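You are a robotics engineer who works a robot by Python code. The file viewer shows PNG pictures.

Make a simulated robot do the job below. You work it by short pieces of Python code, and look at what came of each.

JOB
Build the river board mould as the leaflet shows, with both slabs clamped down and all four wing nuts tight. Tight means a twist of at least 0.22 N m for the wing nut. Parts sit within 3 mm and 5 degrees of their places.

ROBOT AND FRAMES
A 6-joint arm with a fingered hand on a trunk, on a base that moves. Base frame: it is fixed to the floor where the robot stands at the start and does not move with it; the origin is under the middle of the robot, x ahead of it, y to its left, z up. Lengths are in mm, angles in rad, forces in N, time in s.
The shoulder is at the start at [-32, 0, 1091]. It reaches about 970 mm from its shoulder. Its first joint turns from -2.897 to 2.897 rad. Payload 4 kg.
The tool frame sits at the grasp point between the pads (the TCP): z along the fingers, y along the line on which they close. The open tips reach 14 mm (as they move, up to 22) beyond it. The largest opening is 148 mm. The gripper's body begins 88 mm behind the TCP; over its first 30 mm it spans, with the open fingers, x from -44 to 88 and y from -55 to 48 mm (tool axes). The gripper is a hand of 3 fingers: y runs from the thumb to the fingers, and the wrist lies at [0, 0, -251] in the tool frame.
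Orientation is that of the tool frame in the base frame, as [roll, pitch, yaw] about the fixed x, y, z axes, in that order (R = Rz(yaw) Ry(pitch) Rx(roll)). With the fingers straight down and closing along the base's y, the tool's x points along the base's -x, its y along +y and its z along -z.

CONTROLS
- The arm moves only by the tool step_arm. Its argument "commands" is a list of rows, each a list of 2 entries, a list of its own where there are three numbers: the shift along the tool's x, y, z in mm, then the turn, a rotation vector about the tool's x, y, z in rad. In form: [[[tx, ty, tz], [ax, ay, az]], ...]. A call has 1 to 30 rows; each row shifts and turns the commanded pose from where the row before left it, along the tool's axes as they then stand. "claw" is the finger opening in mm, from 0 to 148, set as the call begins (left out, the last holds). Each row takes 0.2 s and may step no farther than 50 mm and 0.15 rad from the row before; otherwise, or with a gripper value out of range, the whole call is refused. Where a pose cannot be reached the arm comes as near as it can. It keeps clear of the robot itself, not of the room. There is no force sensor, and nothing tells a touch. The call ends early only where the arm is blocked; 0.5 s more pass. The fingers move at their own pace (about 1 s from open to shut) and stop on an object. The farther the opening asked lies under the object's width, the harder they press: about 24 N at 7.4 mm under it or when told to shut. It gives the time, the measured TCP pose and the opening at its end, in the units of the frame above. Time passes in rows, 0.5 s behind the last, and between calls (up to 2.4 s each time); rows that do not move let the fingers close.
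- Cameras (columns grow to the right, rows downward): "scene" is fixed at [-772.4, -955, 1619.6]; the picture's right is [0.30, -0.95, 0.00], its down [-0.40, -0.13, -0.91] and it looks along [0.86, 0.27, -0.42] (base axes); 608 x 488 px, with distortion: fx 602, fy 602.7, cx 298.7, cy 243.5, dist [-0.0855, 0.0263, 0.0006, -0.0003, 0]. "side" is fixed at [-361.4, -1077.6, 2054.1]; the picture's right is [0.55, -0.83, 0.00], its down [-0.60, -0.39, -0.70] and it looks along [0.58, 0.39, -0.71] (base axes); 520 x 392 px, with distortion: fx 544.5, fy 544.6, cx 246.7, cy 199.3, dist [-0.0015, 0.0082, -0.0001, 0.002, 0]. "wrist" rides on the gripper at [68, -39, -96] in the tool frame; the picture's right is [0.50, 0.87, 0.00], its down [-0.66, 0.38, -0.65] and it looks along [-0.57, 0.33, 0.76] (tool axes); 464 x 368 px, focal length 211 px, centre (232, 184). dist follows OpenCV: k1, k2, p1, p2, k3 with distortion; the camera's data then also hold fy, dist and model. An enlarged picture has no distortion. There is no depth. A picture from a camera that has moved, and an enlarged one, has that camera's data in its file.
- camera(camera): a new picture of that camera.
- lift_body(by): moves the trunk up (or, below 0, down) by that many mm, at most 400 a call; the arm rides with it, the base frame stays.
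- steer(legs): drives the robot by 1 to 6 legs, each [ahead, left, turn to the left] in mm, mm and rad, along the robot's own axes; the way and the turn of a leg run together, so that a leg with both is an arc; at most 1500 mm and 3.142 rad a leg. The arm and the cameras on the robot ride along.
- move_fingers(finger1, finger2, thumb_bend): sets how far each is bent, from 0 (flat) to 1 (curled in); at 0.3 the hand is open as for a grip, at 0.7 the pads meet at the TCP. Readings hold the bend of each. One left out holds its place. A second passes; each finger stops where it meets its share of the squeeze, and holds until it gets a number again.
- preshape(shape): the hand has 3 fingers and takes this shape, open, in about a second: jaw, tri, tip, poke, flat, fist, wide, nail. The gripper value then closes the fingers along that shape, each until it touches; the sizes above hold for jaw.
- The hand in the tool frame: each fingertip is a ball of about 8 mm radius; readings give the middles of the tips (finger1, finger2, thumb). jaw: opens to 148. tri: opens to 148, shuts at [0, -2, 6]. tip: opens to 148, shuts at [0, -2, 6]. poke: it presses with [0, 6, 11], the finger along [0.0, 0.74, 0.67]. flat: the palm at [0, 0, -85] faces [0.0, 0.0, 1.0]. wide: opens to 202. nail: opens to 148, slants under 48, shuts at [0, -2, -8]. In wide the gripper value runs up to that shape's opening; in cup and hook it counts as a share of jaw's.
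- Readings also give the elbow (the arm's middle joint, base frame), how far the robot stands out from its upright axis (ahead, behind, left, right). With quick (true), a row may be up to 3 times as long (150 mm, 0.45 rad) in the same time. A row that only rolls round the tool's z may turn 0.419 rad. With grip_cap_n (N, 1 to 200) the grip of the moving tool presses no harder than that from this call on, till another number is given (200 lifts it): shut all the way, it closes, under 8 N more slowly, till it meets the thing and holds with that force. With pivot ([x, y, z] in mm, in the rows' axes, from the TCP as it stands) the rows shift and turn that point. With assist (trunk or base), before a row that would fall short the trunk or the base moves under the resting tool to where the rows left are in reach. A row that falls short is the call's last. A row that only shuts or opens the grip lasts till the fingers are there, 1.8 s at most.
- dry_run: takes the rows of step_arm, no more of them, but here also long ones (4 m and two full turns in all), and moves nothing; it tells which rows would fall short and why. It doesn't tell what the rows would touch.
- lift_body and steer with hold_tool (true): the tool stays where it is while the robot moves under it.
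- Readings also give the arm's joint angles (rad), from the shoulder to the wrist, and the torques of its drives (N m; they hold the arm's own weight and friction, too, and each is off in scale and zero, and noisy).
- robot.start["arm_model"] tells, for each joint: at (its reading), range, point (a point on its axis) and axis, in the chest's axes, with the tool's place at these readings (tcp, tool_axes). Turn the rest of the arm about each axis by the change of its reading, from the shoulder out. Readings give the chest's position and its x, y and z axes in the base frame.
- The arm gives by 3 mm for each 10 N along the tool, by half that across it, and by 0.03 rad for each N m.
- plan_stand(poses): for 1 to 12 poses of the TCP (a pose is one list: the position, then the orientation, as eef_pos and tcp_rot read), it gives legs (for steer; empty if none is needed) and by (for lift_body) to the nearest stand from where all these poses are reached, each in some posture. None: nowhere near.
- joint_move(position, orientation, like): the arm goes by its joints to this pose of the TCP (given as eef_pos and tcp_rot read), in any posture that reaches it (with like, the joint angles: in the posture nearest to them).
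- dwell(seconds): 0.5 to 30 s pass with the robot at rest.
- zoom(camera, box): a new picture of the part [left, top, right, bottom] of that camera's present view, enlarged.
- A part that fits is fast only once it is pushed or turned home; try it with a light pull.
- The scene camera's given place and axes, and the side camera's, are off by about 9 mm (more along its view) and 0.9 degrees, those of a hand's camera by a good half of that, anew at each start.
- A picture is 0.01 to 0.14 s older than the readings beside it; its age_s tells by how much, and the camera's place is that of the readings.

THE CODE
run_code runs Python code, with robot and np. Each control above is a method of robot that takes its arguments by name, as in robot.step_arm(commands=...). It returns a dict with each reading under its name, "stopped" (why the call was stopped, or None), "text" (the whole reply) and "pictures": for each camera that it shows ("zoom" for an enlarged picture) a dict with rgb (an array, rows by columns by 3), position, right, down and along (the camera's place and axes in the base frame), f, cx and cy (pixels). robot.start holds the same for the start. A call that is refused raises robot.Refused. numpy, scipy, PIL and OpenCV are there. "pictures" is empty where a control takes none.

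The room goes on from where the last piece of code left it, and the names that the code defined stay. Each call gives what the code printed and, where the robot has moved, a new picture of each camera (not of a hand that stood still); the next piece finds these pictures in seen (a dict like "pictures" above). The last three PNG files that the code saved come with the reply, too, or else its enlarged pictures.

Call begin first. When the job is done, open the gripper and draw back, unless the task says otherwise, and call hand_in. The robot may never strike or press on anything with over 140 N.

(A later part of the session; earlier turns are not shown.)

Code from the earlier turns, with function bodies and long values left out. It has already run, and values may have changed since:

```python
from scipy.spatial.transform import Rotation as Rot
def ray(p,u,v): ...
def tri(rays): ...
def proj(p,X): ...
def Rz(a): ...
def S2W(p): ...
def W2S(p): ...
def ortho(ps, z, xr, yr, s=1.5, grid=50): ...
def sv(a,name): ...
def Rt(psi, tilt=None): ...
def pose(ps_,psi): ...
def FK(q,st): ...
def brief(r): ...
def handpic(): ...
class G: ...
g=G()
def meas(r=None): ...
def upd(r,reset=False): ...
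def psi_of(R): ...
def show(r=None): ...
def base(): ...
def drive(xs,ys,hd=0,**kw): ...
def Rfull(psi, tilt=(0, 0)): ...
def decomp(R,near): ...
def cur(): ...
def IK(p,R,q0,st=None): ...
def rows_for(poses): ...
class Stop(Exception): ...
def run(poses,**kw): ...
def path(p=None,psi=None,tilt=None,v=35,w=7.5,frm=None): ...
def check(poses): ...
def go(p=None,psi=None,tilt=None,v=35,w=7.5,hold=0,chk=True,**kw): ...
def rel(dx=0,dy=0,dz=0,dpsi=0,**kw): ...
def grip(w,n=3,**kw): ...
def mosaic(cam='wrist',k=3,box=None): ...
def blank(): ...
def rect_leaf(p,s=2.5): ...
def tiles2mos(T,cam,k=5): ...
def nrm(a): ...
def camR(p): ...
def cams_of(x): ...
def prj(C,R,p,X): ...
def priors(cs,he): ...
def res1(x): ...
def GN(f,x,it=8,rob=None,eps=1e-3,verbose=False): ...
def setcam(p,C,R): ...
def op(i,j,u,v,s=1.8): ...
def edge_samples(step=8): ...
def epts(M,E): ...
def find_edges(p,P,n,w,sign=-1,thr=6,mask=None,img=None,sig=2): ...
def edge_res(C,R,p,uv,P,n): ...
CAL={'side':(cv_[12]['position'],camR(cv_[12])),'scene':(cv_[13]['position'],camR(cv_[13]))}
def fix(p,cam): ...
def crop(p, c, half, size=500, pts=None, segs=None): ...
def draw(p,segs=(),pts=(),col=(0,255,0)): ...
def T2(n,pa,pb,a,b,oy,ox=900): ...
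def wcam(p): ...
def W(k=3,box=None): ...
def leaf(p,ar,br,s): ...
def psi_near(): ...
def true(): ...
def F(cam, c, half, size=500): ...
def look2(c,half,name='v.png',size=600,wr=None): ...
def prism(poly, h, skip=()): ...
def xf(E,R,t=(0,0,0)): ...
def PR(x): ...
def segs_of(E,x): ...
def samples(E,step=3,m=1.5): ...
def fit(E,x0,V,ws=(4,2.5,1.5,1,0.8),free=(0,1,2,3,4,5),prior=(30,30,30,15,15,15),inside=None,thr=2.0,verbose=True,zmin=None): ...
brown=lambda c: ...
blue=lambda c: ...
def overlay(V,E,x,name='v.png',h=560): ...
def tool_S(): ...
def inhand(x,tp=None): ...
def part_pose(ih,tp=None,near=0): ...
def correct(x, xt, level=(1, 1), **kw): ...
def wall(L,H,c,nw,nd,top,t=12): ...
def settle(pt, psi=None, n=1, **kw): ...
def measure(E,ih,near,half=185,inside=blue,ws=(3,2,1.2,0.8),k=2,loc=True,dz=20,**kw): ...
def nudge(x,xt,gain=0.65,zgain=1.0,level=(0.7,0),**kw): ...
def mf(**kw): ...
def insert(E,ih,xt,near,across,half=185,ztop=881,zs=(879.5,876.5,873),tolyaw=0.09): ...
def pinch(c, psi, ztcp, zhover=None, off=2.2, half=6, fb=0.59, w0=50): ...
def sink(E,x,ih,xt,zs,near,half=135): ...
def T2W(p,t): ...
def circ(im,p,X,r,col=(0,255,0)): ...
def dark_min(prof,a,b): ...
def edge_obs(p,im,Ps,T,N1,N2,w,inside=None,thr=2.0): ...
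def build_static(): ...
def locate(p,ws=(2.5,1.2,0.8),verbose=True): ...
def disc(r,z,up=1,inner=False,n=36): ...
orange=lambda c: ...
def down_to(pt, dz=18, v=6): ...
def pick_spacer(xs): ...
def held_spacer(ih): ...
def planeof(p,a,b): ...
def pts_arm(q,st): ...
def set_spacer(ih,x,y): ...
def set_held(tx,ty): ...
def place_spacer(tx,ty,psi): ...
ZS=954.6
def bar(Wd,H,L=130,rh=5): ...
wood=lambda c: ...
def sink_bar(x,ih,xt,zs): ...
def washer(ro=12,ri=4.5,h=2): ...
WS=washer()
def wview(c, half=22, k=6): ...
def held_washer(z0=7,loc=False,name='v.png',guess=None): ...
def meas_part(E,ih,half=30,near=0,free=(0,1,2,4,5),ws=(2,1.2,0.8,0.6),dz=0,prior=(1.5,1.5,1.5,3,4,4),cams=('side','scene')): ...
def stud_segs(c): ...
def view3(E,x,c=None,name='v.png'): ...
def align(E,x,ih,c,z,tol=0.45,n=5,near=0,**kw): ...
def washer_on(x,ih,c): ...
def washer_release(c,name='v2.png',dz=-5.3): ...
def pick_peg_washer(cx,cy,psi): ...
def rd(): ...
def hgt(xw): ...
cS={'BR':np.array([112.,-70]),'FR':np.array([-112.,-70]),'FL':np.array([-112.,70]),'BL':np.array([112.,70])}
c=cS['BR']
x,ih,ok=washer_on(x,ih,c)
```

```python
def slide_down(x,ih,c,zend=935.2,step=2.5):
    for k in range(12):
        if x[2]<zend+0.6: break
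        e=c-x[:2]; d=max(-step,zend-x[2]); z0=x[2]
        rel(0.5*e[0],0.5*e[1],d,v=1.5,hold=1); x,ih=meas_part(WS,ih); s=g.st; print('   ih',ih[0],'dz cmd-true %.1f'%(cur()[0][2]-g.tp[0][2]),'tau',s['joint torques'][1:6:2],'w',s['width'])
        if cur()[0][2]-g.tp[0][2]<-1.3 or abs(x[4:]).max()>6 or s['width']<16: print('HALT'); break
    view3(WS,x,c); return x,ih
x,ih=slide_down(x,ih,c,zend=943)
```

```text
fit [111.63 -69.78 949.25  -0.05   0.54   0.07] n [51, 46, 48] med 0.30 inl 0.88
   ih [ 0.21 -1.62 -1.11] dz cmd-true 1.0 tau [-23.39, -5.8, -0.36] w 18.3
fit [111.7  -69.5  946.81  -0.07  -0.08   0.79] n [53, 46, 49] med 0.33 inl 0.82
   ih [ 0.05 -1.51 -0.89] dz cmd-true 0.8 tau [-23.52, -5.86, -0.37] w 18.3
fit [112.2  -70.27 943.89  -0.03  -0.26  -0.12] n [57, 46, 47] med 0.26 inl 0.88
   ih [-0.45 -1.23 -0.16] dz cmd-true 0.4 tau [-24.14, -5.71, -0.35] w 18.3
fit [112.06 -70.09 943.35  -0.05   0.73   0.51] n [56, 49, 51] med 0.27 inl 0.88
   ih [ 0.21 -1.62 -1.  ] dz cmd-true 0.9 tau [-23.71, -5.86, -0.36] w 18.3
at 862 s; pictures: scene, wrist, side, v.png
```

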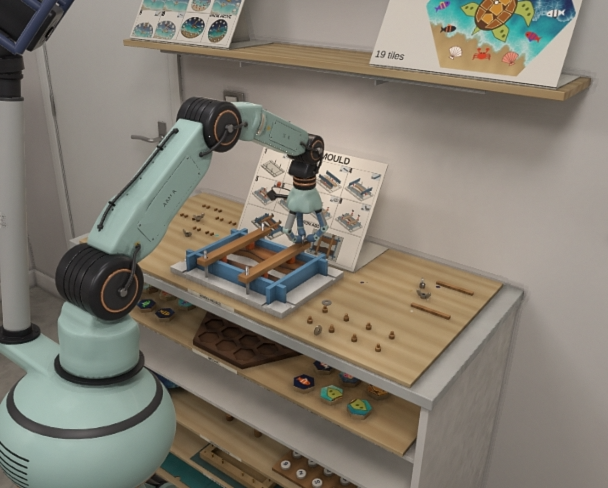

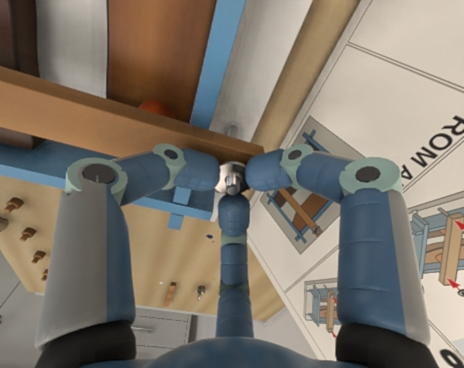

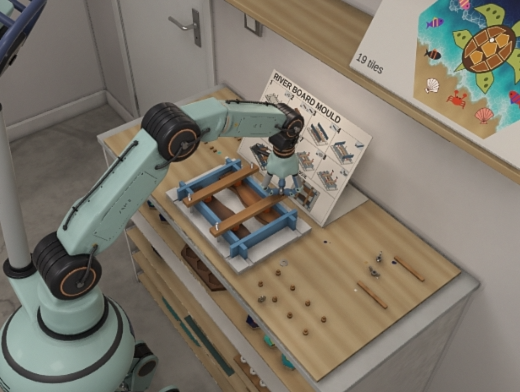

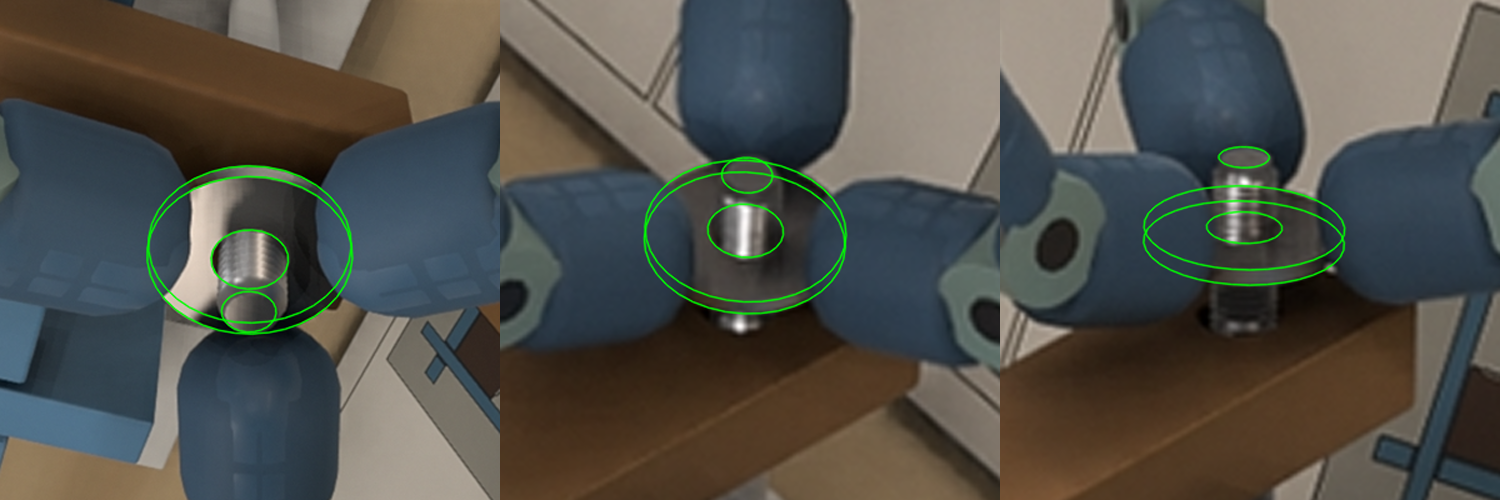

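```python
x,ih=slide_down(x,ih,c,zend=935.3,step=3)
grip(30,5); rd()
look2([*c,938],35,'b.png',wr=[190,140,274,220])
```

```text
fit [111.78 -70.45 940.65  -0.05   0.86  -0.29] n [54, 49, 49] med 0.33 inl 0.86
   ih [ 0.1  -1.46 -0.83] dz cmd-true 0.5 tau [-23.77, -5.89, -0.34] w 18.3
fit [112.06 -69.36 937.48  -0.04  -1.45  -4.18] n [55, 48, 51] med 0.26 inl 0.87
   ih [ 0.07 -1.6  -0.51] dz cmd-true 0.3 tau [-22.92, -5.3, -0.24] w 17.7
fit [112.17 -69.52 935.01  -0.06  -1.76  -5.25] n [55, 46, 52] med 0.31 inl 0.82
   ih [-0.05 -1.55 -0.32] dz cmd-true 0.4 tau [-23.02, -5.35, -0.21] w 17.8
z cmd 935.1 meas 934.4 tau [-23.65, -5.94, -0.32] tips [[20.4, 10.6, -8.4], [-19.9, 11.5, -7.3], [0.0, -22.5, -8.5]] w 29.2
at 867 s; pictures: scene, wrist, side, v.png, b.png
```

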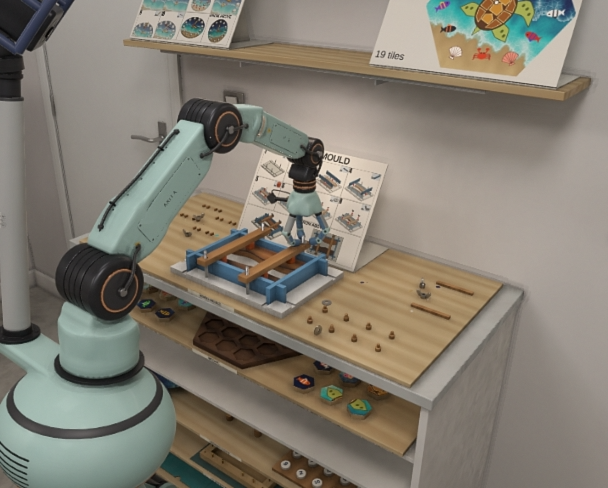

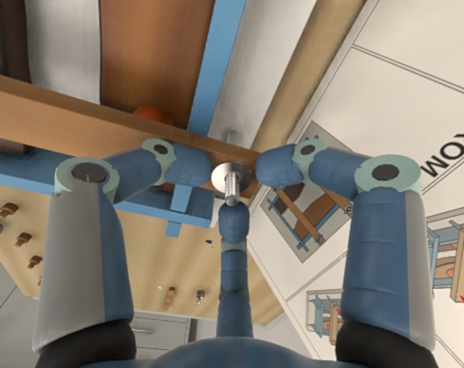

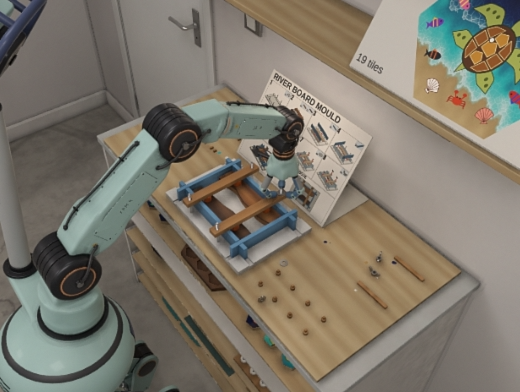

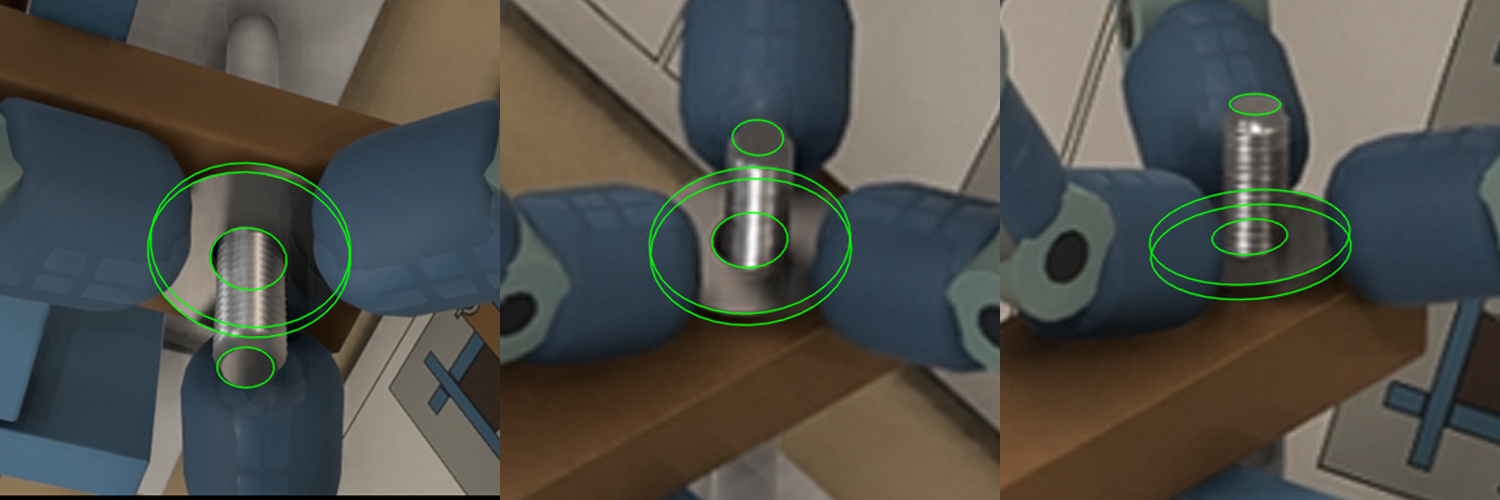

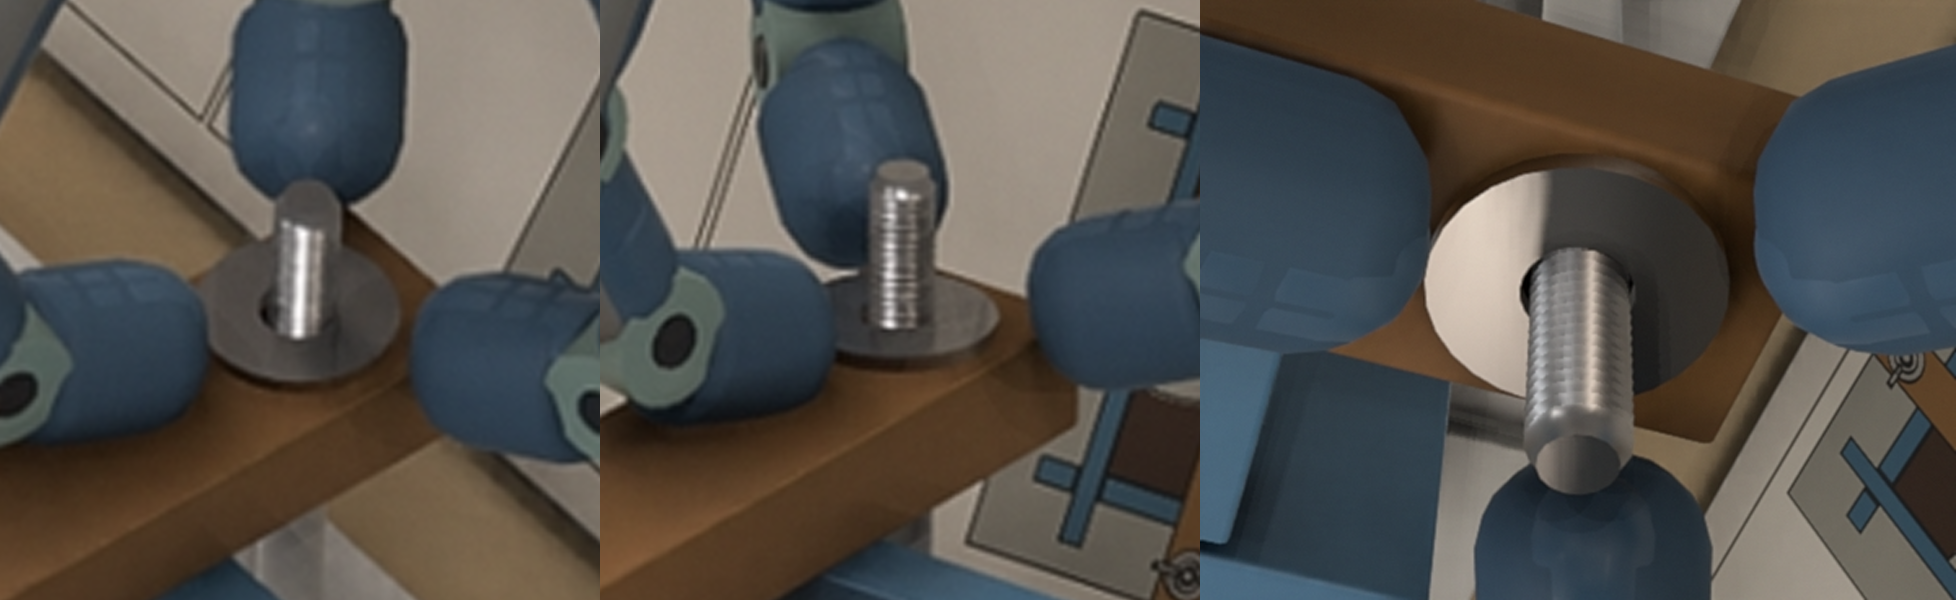

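```python
grip(35,2); rel(dz=10,v=5); go([None,None,990],v=20)
go([-5,-229,990],-30); go([-5,-229,915],v=25,hold=2)
V=[wview([-5,-229,862],25)]+[F(k,[-5,-229,862],25,400) for k in('side','scene')]
xw4=fit(WS,[-5,-229,861.5,0,0,0],V,ws=(3,2,1.2,0.8),free=(0,1,2))
sv(np.hstack([draw(p,segs_of(WS,xw4)) for p in [crop(V[0],xw4[:3],25,400)]+V[1:]]),'a.png')
look2([112,-70,940],30,'b.png',size=400); show()
```

```text
fit [  -5.15 -230.01  861.57    0.      0.      0.  ] n [74, 76, 77] med 0.41 inl 0.96
t 872.3 S [  -6.44 -228.38  912.5 ] psi -29.8 tilt [-0.17  0.23] dcmd [-1.44  0.62 -2.5 ] w 34.1 stop None
   q [0.312, 0.466, 0.0, 1.695, 0.068, 0.833, 0.168] tau [0.81, -20.31, -0.41, -4.8, 0.01, -0.37, -0.14] tips [[21.8, 13.0, -8.4], [-21.9, 13.5, -7.8], [-0.2, -26.0, -7.5]]
at 872 s; pictures: scene, wrist, side, a.png, b.png
```

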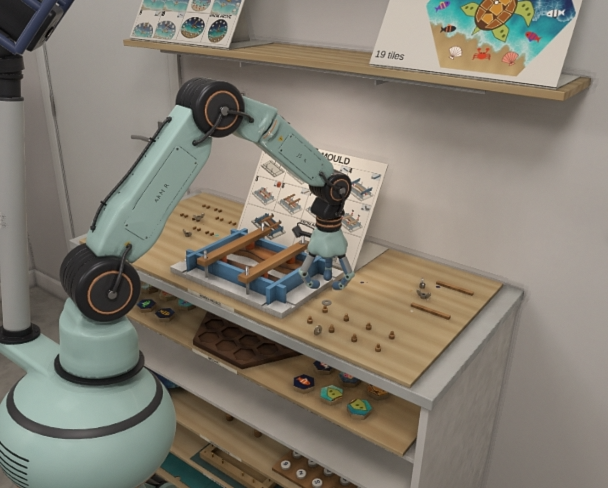

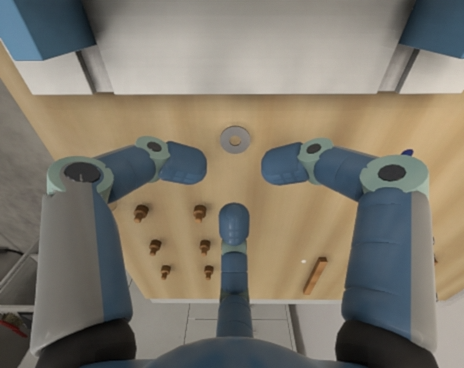

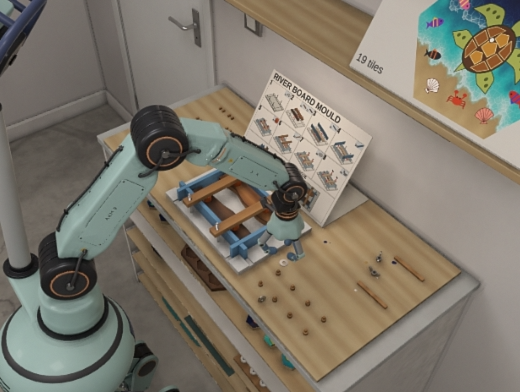

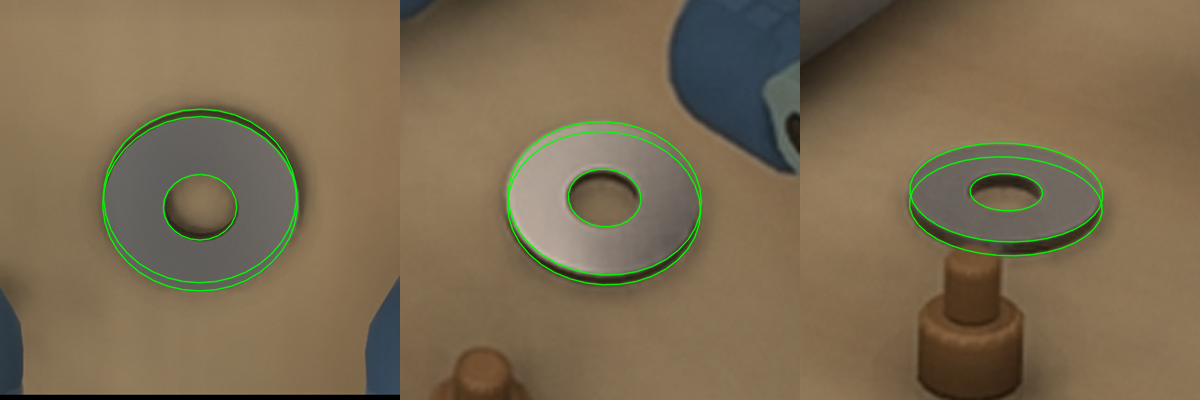

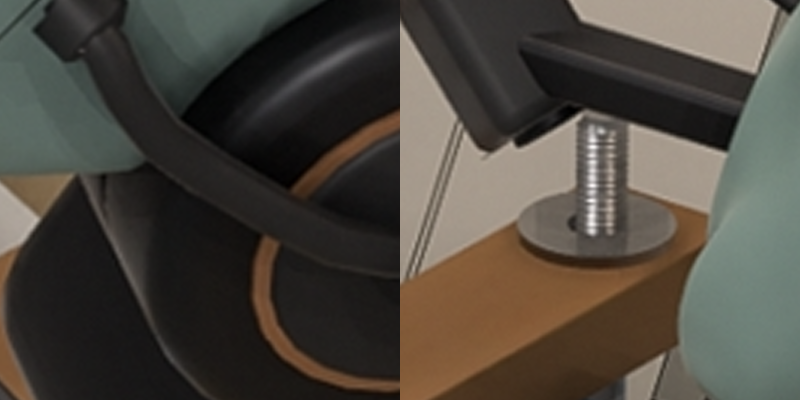

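```python
def nail_down(xw,zs=None):
    down_to([xw[0],xw[1],xw[2]+5],dz=14,v=4)
    o=hgt(xw); print('off',o)
    rel(0.65*o[0],0.65*o[1],o[2]+2.0,v=2,hold=1); o=hgt(xw); print('off',o); rd()
    t0=g.st['joint torques'][1]
    for k in range(5):
        rel(dz=-1.0 if k else min(-1.0,o[2]+0.5),hold=1); o2=hgt(xw); print('off',o2); rd()
        if g.st['joint torques'][1]-t0>1.3 or o2[2]>0.3: break
        o=o2
nail_down(xw4)
look2(xw4[:3]+[0,0,6],45,'b.png',wr=[150,90,314,250])
```

```text
down [  -3.52 -228.83  868.  ] err [1.63 1.18 1.43]
off [-1.87 -1.14 -6.15]
off [-0.44 -0.4  -2.15]
z cmd 864.3 meas 862.7 tau [-20.51, -4.71, -0.37] tips [[21.8, 13.0, -8.4], [-21.9, 13.5, -7.8], [-0.2, -26.0, -7.5]] w 34.1
off [-1.21  0.43 -0.2 ]
z cmd 862.6 meas 862.8 tau [-21.1, -4.28, -0.38] tips [[21.8, 13.0, -8.4], [-22.0, 12.3, -8.2], [-0.2, -26.0, -7.5]] w 34.3
off [-1.17  0.43 -0.  ]
z cmd 861.6 meas 862.6 tau [-19.67, -3.96, -0.28] tips [[21.8, 13.0, -8.4], [-22.0, 12.3, -8.2], [-0.2, -26.0, -7.5]] w 34.6
off [-0.98  0.51  0.54]
z cmd 860.6 meas 861.5 tau [-19.54, -3.76, -0.31] tips [[21.8, 12.9, -8.9], [-21.8, 12.4, -9.8], [0.6, -23.9, -8.9]] w 35.7
at 877 s; pictures: scene, wrist, side, b.png
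```

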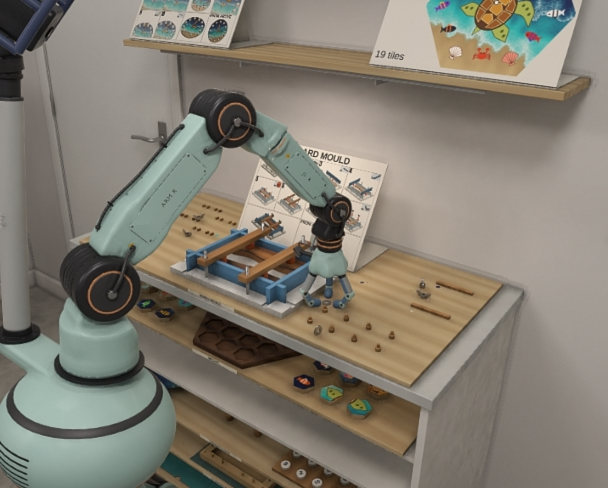

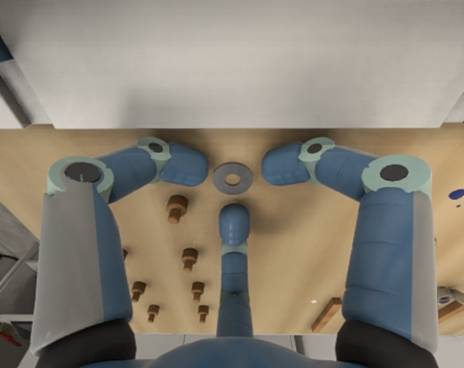

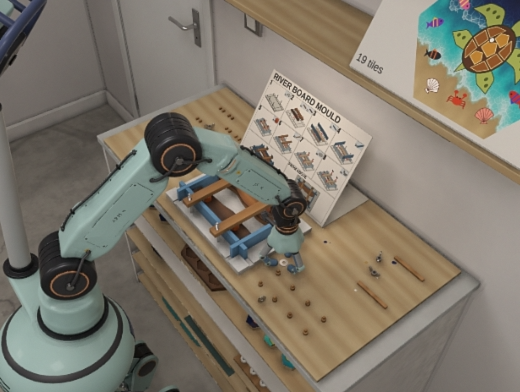

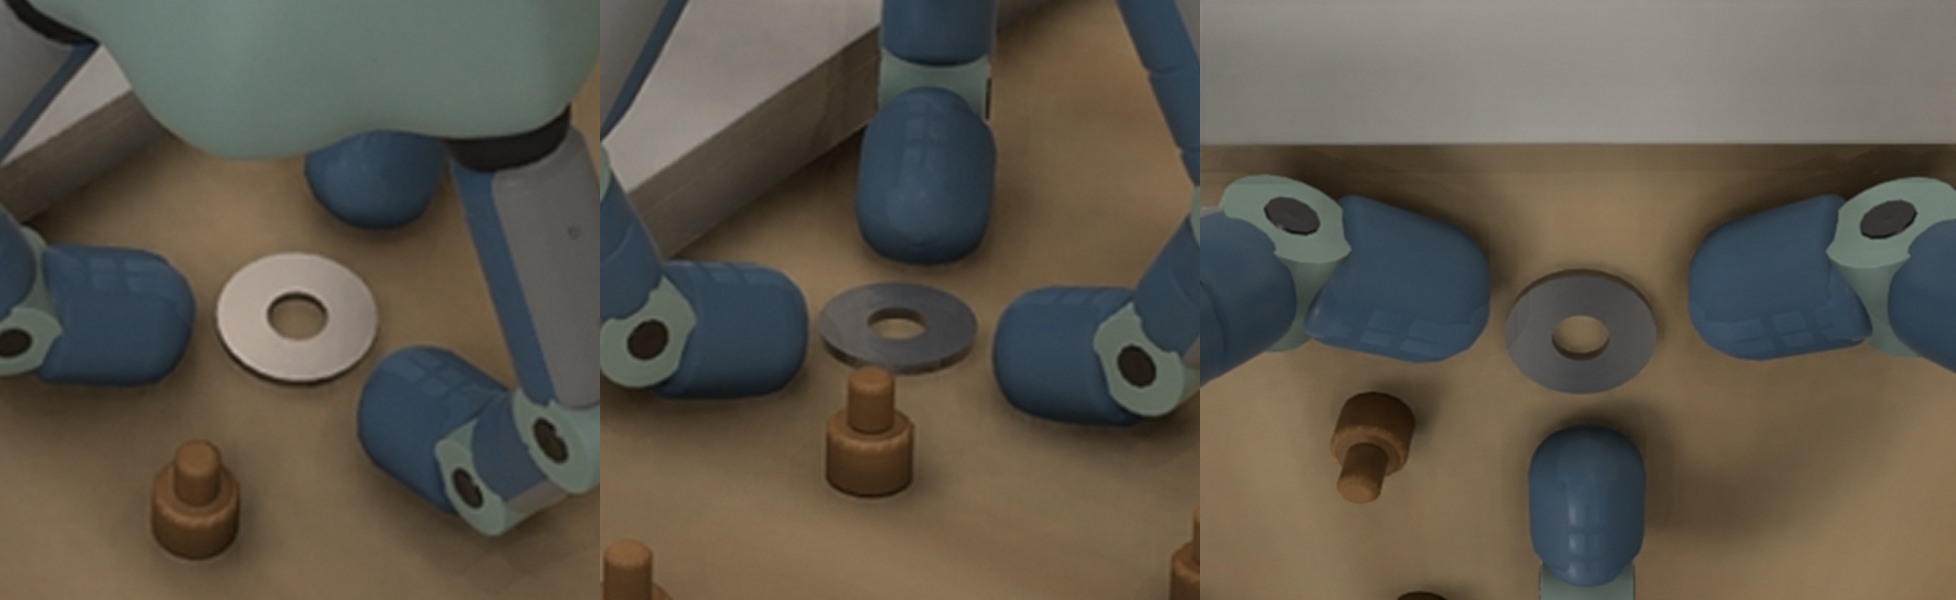

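```python
grip(0,6,grip_cap_n=5); rd()
rel(dz=24,v=8,hold=2); rd()
ih=held_washer(z0=-0.7)
```

```text
z cmd 860.6 meas 861.6 tau [-19.26, -3.47, -0.11] tips [[13.9, 8.4, -8.0], [-13.9, 7.8, -7.7], [0.3, -18.7, -8.5]] w 18.4
z cmd 884.6 meas 884.1 tau [-21.15, -5.07, -0.22] tips [[13.9, 8.4, -8.0], [-13.9, 7.8, -7.7], [0.3, -18.7, -8.5]] w 18.4
fit [  -4.85 -230.1   885.62    0.      1.06    1.04] n [53] med 0.26 inl 0.96
in hand [ 0.38 -0.71 -1.07]
at 880 s; pictures: scene, wrist, side, v.png
```

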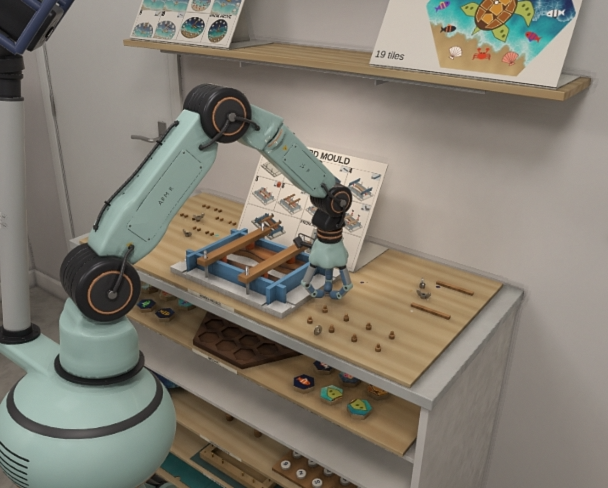

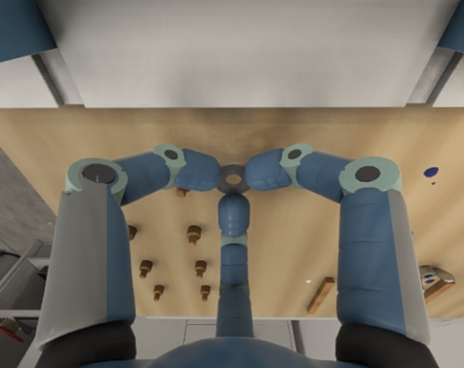

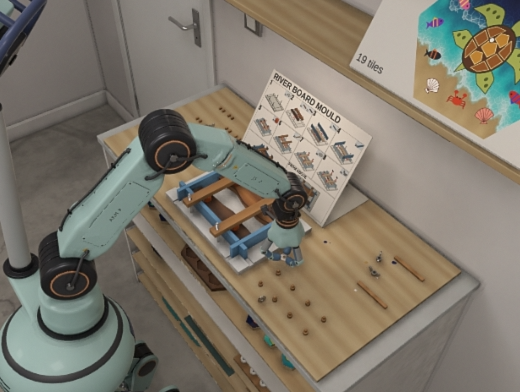

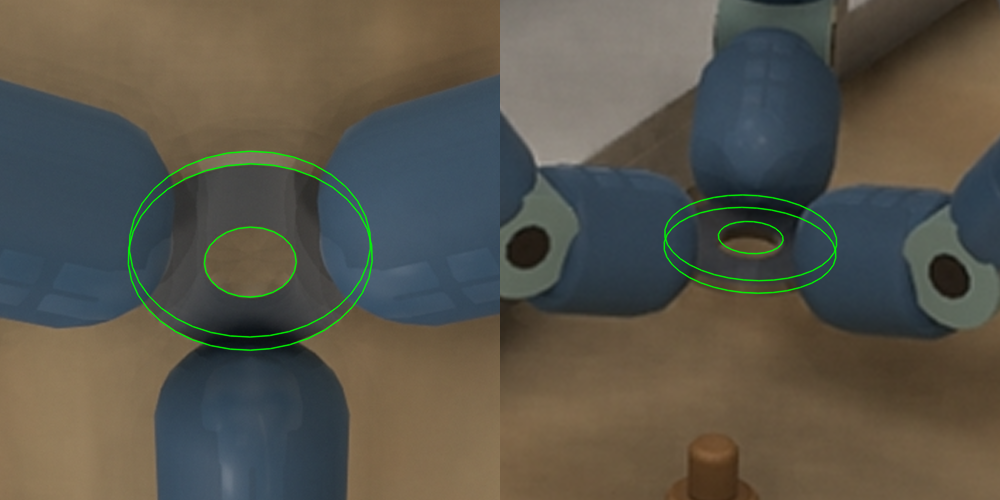

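```python
go([None,None,985],v=15)
c=cS['FR']
go([c[0]+1,c[1],985],-11,v=20,hold=1)
down_to([c[0]+1,c[1],ZS+6],dz=12,v=4)
x,ih=meas_part(WS,ih); print(ih[0])
x,ih,ok=washer_on(x,ih,c); print(ok); rd()
```

```text
down [-110.69  -69.56  960.55] err [ 0.31  0.44 -0.05]
fit [-112.03  -69.39  960.8    18.89    0.33    0.47] n [53, 54, 46] med 0.21 inl 0.93
[ 0.38 -1.1  -1.16]
fit [-112.89  -70.14  957.66   18.86    0.31    0.09] n [53, 54, 45] med 0.23 inl 0.93
fit [-112.68  -69.82  957.77   18.89    0.33   -0.14] n [53, 55, 45] med 0.23 inl 0.93
fit [-112.46  -69.53  956.61   18.9     0.71   -1.61] n [52, 51, 44] med 0.25 inl 0.93
fit [-112.07  -70.14  956.86   18.89    0.74   -1.37] n [52, 51, 45] med 0.35 inl 0.93
fit [-111.72  -70.04  951.03   18.86    0.95   -1.86] n [51, 53, 46] med 0.27 inl 0.90
in hand [ 0.09 -1.48 -0.91] was -1.2243492961984368
True
z cmd 951.8 meas 950.8 tau [-13.68, -4.4, -0.35] tips [[14.2, 7.1, -9.0], [-14.8, 7.2, -8.9], [0.6, -18.0, -8.0]] w 18.7
at 890 s; pictures: scene, wrist, side, v.png
```

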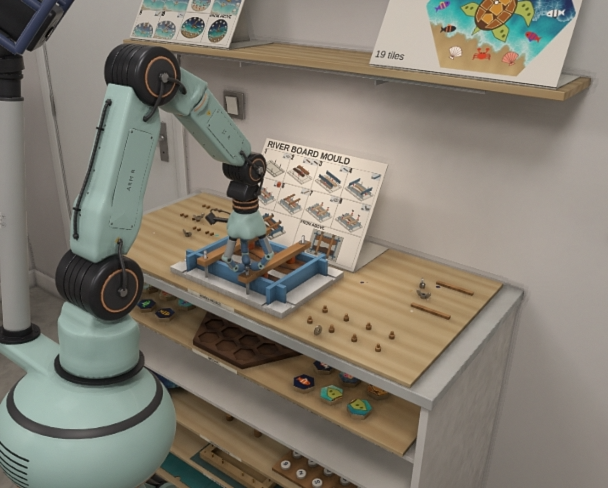

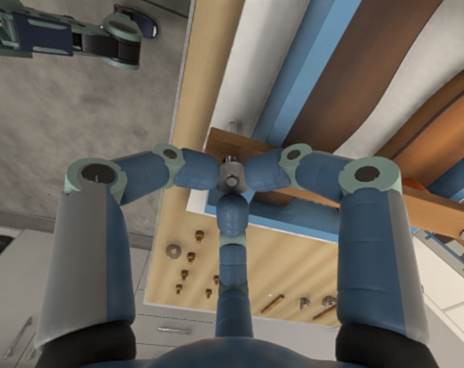

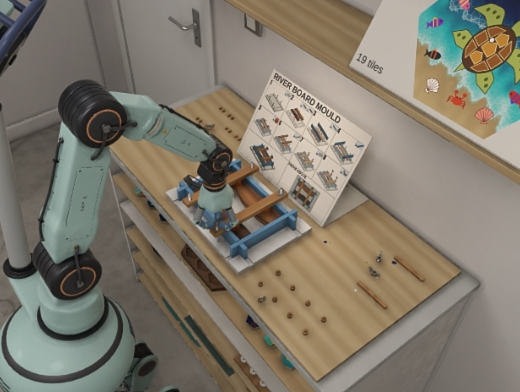

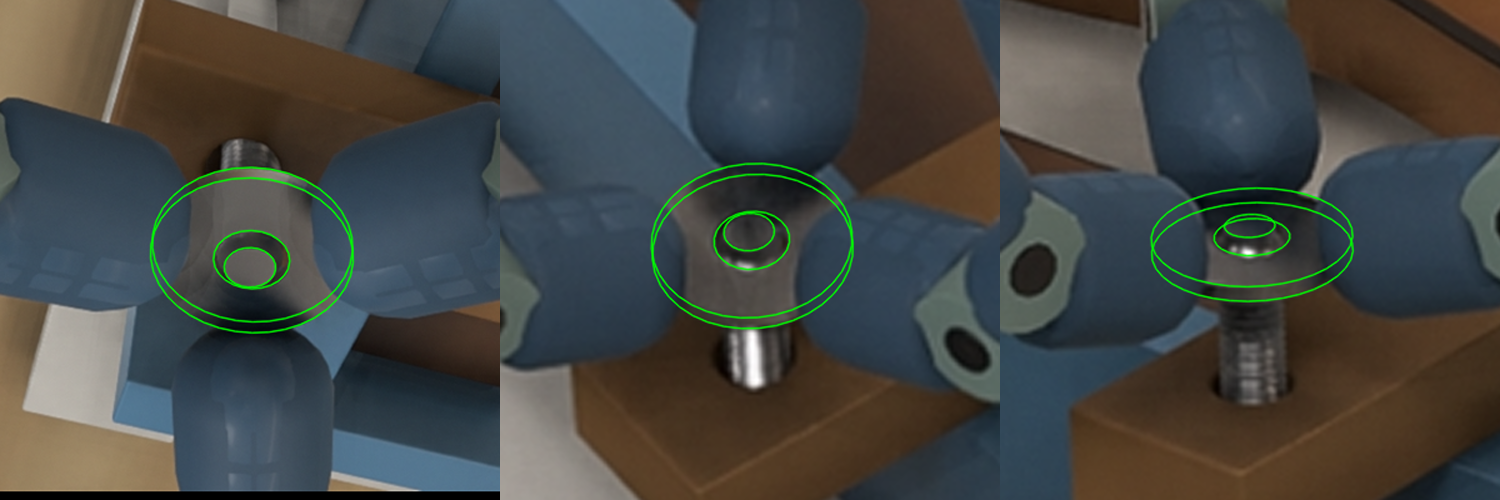

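```python
x,ih=slide_down(x,ih,c,zend=935.3,step=3)
if x[2]<937 and g.st['width']>16:
    grip(30,5); rd()
look2([*c,938],35,'b.png',wr=[190,140,274,220])
```

```text
fit [-111.52  -70.15  948.21   18.89    0.83   -1.9 ] n [47, 49, 48] med 0.25 inl 0.88
   ih [ 0.29 -1.53 -1.17] dz cmd-true 1.8 tau [-13.96, -4.51, -0.3] w 18.7
fit [-112.1   -69.21  945.94   18.87    0.09   -0.95] n [51, 45, 49] med 0.25 inl 0.88
   ih [ 0.91 -1.72 -1.54] dz cmd-true 1.4 tau [-13.57, -4.64, -0.39] w 18.7
fit [-111.9   -69.27  942.57   18.87    0.14   -1.28] n [51, 51, 47] med 0.28 inl 0.85
   ih [ 0.74 -1.7  -1.3 ] dz cmd-true 1.6 tau [-14.18, -4.37, -0.3] w 18.7
fit [-111.42  -70.44  938.93   18.87    1.02   -0.18] n [51, 51, 45] med 0.23 inl 0.89
   ih [ 0.47 -1.23 -1.13] dz cmd-true 2.0 tau [-14.2, -4.22, -0.33] w 18.0
fit [-112.01  -69.67  936.59   18.84    1.78   -0.47] n [54, 51, 49] med 0.28 inl 0.88
   ih [ 0.69 -1.34 -1.32] dz cmd-true 1.6 tau [-14.34, -4.38, -0.29] w 18.0
fit [-112.14  -69.7   934.77   18.89    1.53   -0.42] n [54, 54, 46] med 0.31 inl 0.92
   ih [ 0.71 -1.4  -1.37] dz cmd-true 2.1 tau [-14.3, -4.34, -0.36] w 18.0
z cmd 935.5 meas 935.0 tau [-14.11, -4.36, -0.33] tips [[19.8, 12.7, -7.7], [-19.5, 11.2, -8.4], [-0.1, -22.8, -7.9]] w 30.0
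at 897 s; pictures: scene, wrist, side, v.png, b.png
```

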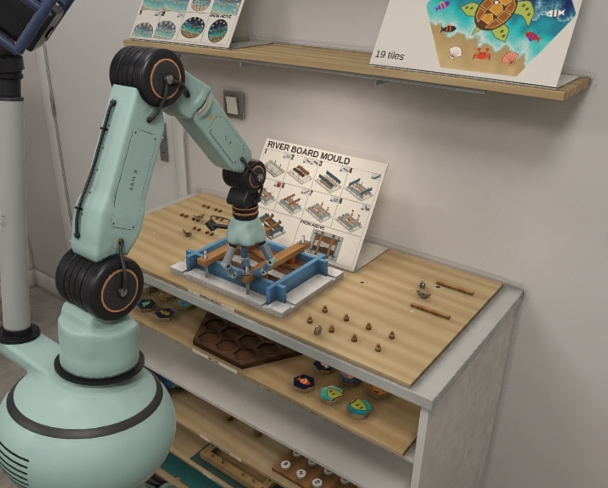

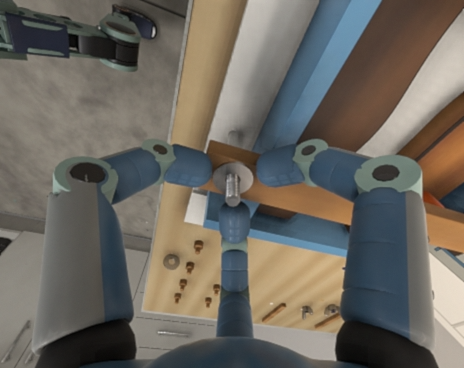

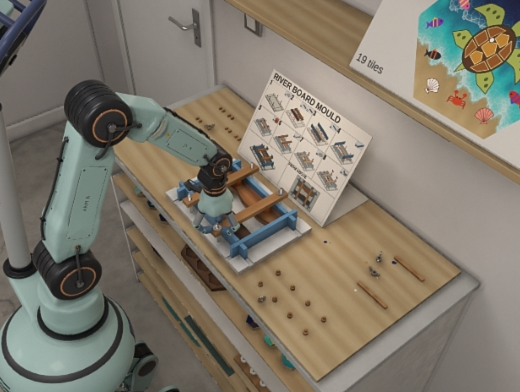

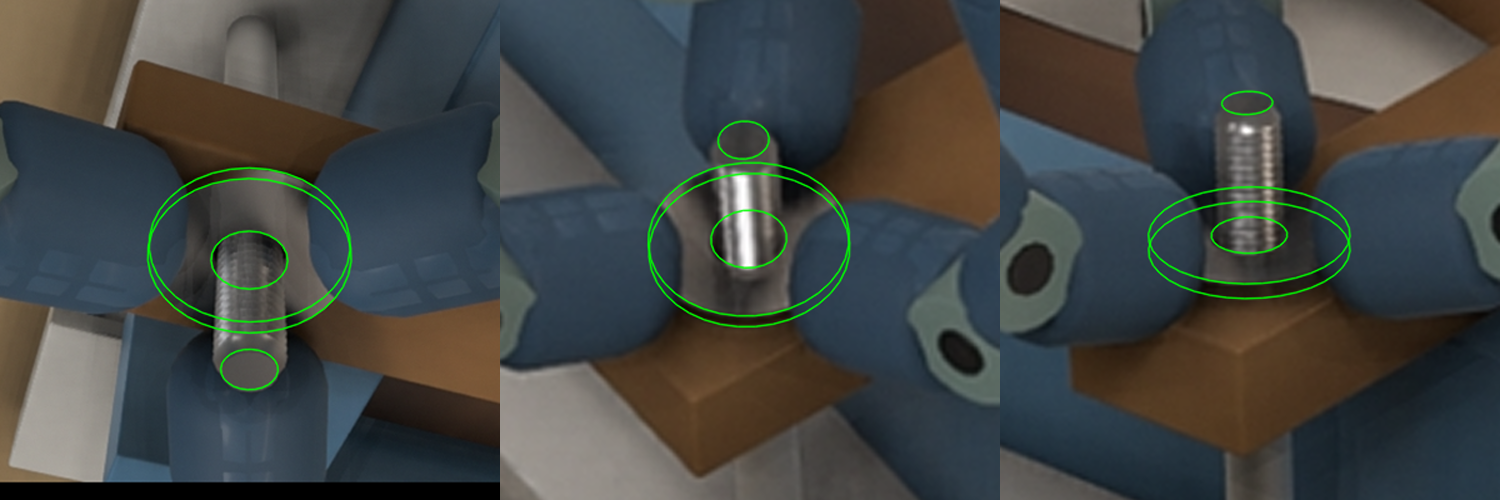

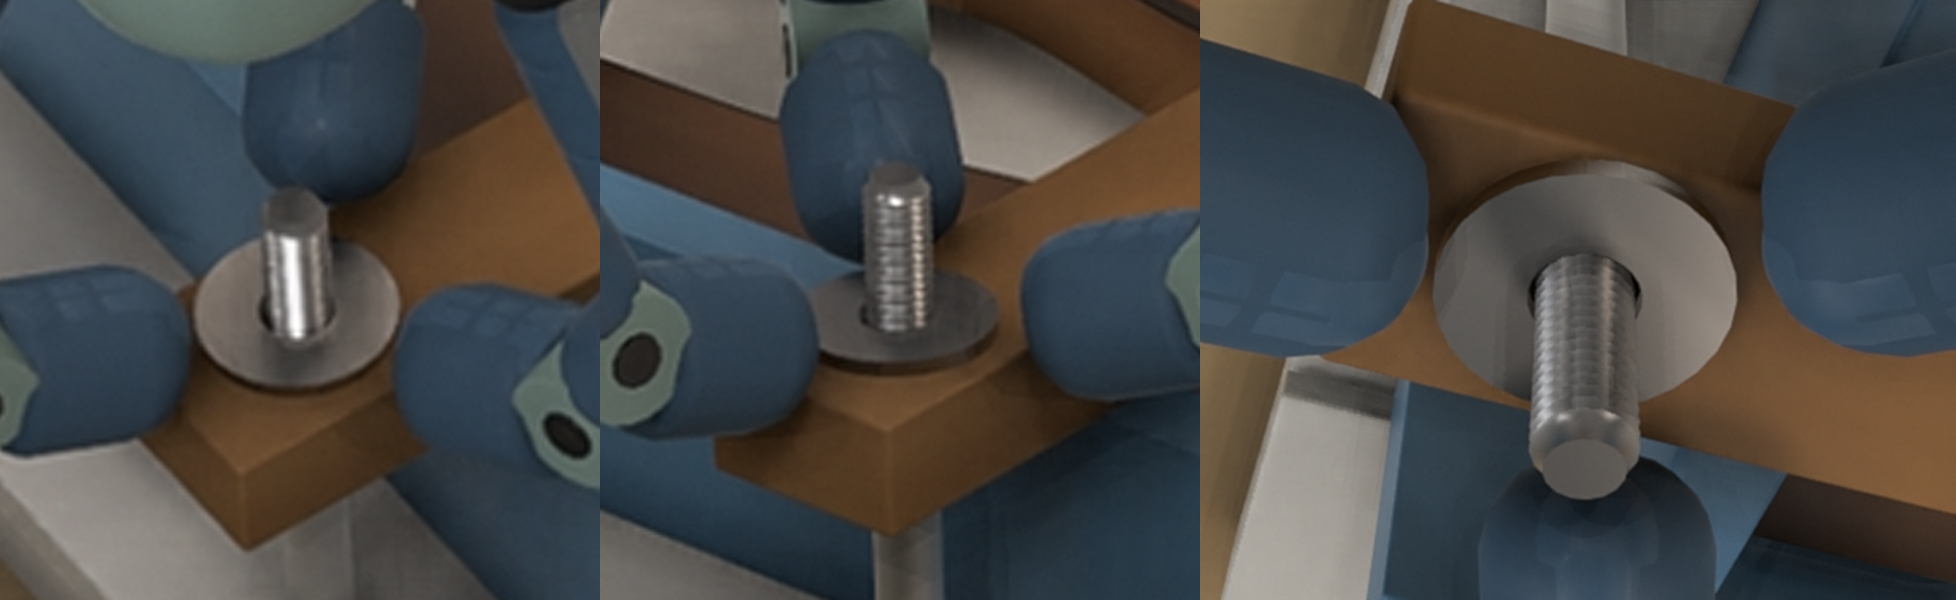

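```python
grip(35,2); rel(dz=10,v=5); go([None,None,990],v=20)
go([-128,-285,990],-30); go([-128,-285,935],v=25,hold=2); show()
c2=[-128,-292,873.5]
V=[wview(c2,28)]+[F(k,c2,28,500) for k in('side','scene')]
sv(np.hstack([p['rgb'] for p in [crop(V[0],c2,28,500)]+V[1:]]),'a.png')
```

```text
t 902.3 S [-129.71 -284.06  933.5 ] psi -29.7 tilt [-0.03  0.02] dcmd [-1.71  0.94 -1.5 ] w 34.0 stop None
   q [0.532, 0.255, 0.0, 2.021, 0.122, 0.731, -0.098] tau [0.82, -15.56, -0.25, -4.76, 0.02, -0.29, -0.11] tips [[22.3, 13.2, -7.8], [-21.9, 12.4, -7.8], [0.3, -24.4, -8.7]]
at 902 s; pictures: scene, wrist, side, a.png
```

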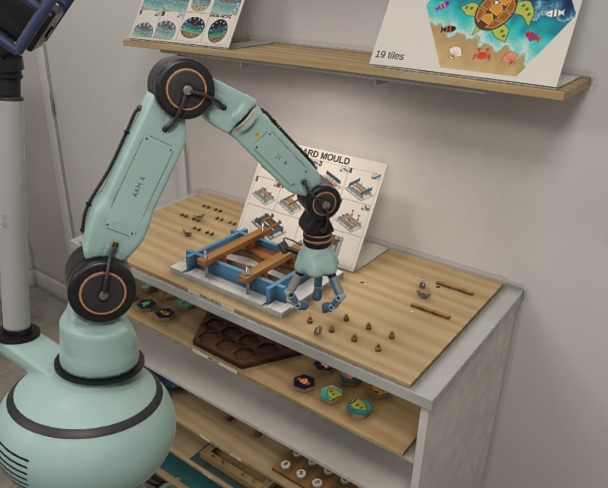

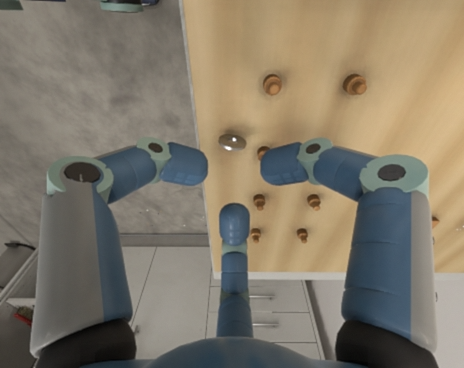

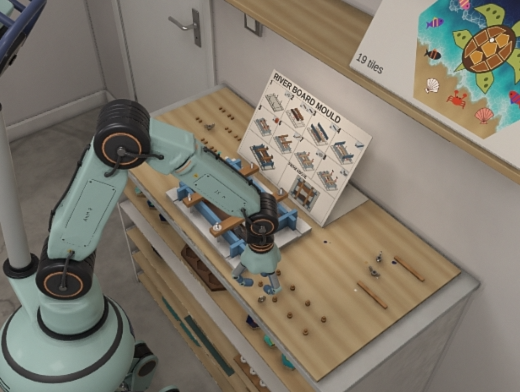

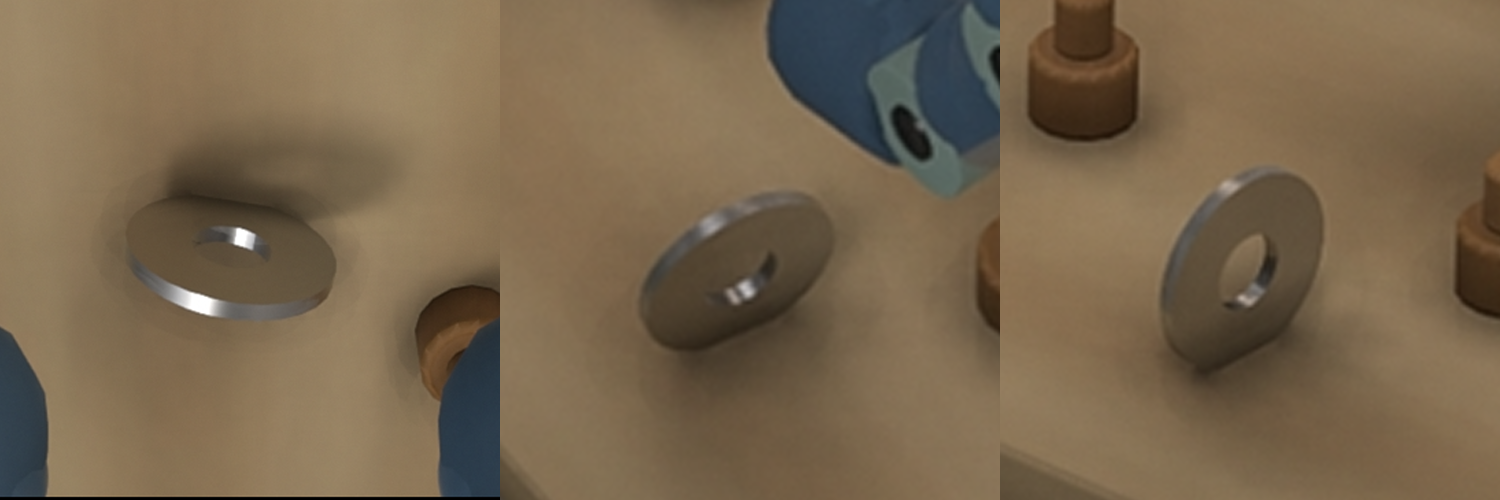

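```python
WS2=disc(12,1,1)+disc(12,-1,-1)+disc(4.5,1,1,inner=True)+disc(4.5,-1,-1,inner=True)
WSe=xf(WS2,Rot.from_rotvec([np.pi/2,0,0]).as_matrix())   # axis along y
# centre from the hole
P=[crop(V[0],c2,28,500)]+V[1:]
X,e=tri([ray(P[0],232,255),ray(P[1],238,272),ray(P[2],244,270)]); print(W2S(X),e)
xe2=fit(WSe,[*W2S(X),-8,0,0],V,ws=(2.5,1.5,1,0.7),free=(0,1,2,3,4),zmin=862,thr=1.2)
sv(np.hstack([draw(p,segs_of(WSe,xe2)) for p in P]),'a.png')
```

```text
[-130.27 -293.    872.49] [0.30478094997151217, 0.1610014286949774, 0.1510082749585154]
fit [-130.35 -292.92  872.77  -10.26    0.4     0.  ] n [98, 89, 100] med 0.33 inl 0.96
at 902 s; pictures: a.png
```

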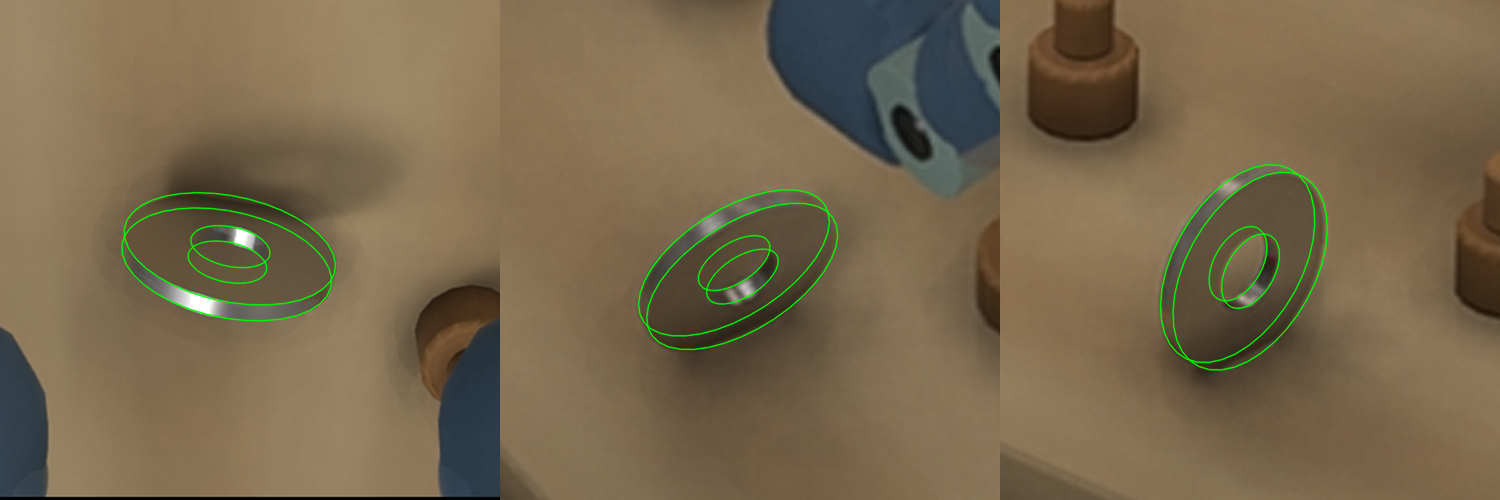

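```python
go([-100,-300,1000],-55,v=25,claw=148,hold=3)
upd(robot.preshape(shape='jaw')); upd(robot.dwell(seconds=1)); show(); print(g.st['bend'])
print(W2S(CAL['scene'][0]),W2S(CAL['side'][0]))
ims=[];GE=[]
def snap(tag):
    p=F('scene',[-100,-300,1040],130,520); GE.append((tag,p,meas(),g.st['fingertips'],g.st['bend'])); ims.append(p['rgb'])
snap('jaw')
for b in [(0,0,0),(0.15,0.15,0.15),(0.5,0.5,0.5),(1,1,0.3),(0,0,1)]:
    if b==(0,0,1): mf(finger1=0,finger2=0); upd(robot.dwell(seconds=1))
    mf(finger1=b[0],finger2=b[1],thumb_bend=b[2]); upd(robot.dwell(seconds=1.5)); print('  ->',g.st['bend'],g.st['fingertips']); snap(b)
sv(np.vstack([np.hstack(ims[:3]),np.hstack(ims[3:])]),'a.png')
```

```text
t 905.7 S [-102.94 -298.41  999.3 ] psi -54.8 tilt [ 0.02 -0.03] dcmd [-2.94  1.59 -0.7 ] w 148.2 stop None
   q [0.543, 0.216, 0.0, 1.85, 0.105, 0.939, 0.36] tau [1.1, -15.73, -0.34, -5.56, 0.02, -0.31, -0.13] tips [[70.5, 40.6, 5.6], [-70.2, 40.2, 5.7], [0.1, -82.3, 6.2]]
[0.3, 0.3, 0.3]
[-1056.02  -932.88  1611.68] [-627.85 -916.08 2050.9 ]
bend [0.18, 0.18, 0.11] [[83.0, 47.6, -1.6], [-82.9, 47.7, -1.2], [-0.2, -100.2, -6.0]] None
  -> [0.03, 0.06, 0.0] [[95.8, 56.1, -13.2], [-92.1, 53.8, -7.9], [0.4, -111.7, -13.8]]
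bend [0.13, 0.08, 0.05] [[87.5, 51.6, -5.2], [-91.3, 53.3, -7.2], [0.3, -100.0, -3.4]] None
  -> [0.13, 0.05, 0.05] [[87.7, 49.8, -4.2], [-94.8, 54.8, -8.7], [0.3, -100.0, -3.4]]
bend [0.28, 0.2, 0.21] [[74.1, 41.9, 4.1], [-81.0, 46.4, 0.9], [-1.2, -85.9, 5.4]] None
  -> [0.39, 0.25, 0.3] [[56.1, 32.3, 10.7], [-75.4, 42.7, 5.7], [0.1, -88.4, 4.2]]
bend [0.47, 0.33, 0.3] [[41.7, 23.8, 10.7], [-64.3, 35.8, 10.9], [0.2, -83.1, 6.7]] None
  -> [0.58, 0.46, 0.3] [[24.0, 14.0, 8.9], [-40.4, 22.7, 17.2], [0.5, -85.8, 5.2]]
bend [0.51, 0.44, 0.3] [[36.4, 21.5, 10.7], [-42.6, 24.2, 17.1], [0.6, -88.5, 4.0]] None
bend [0.33, 0.38, 0.34] [[65.0, 37.9, 8.4], [-56.1, 32.3, 14.0], [0.7, -64.1, 11.2]] None
  -> [0.18, 0.31, 0.63] [[82.5, 48.1, -0.5], [-67.2, 39.3, 9.9], [0.4, -26.9, 8.3]]
at 922 s; pictures: scene, wrist, side, a.png
```

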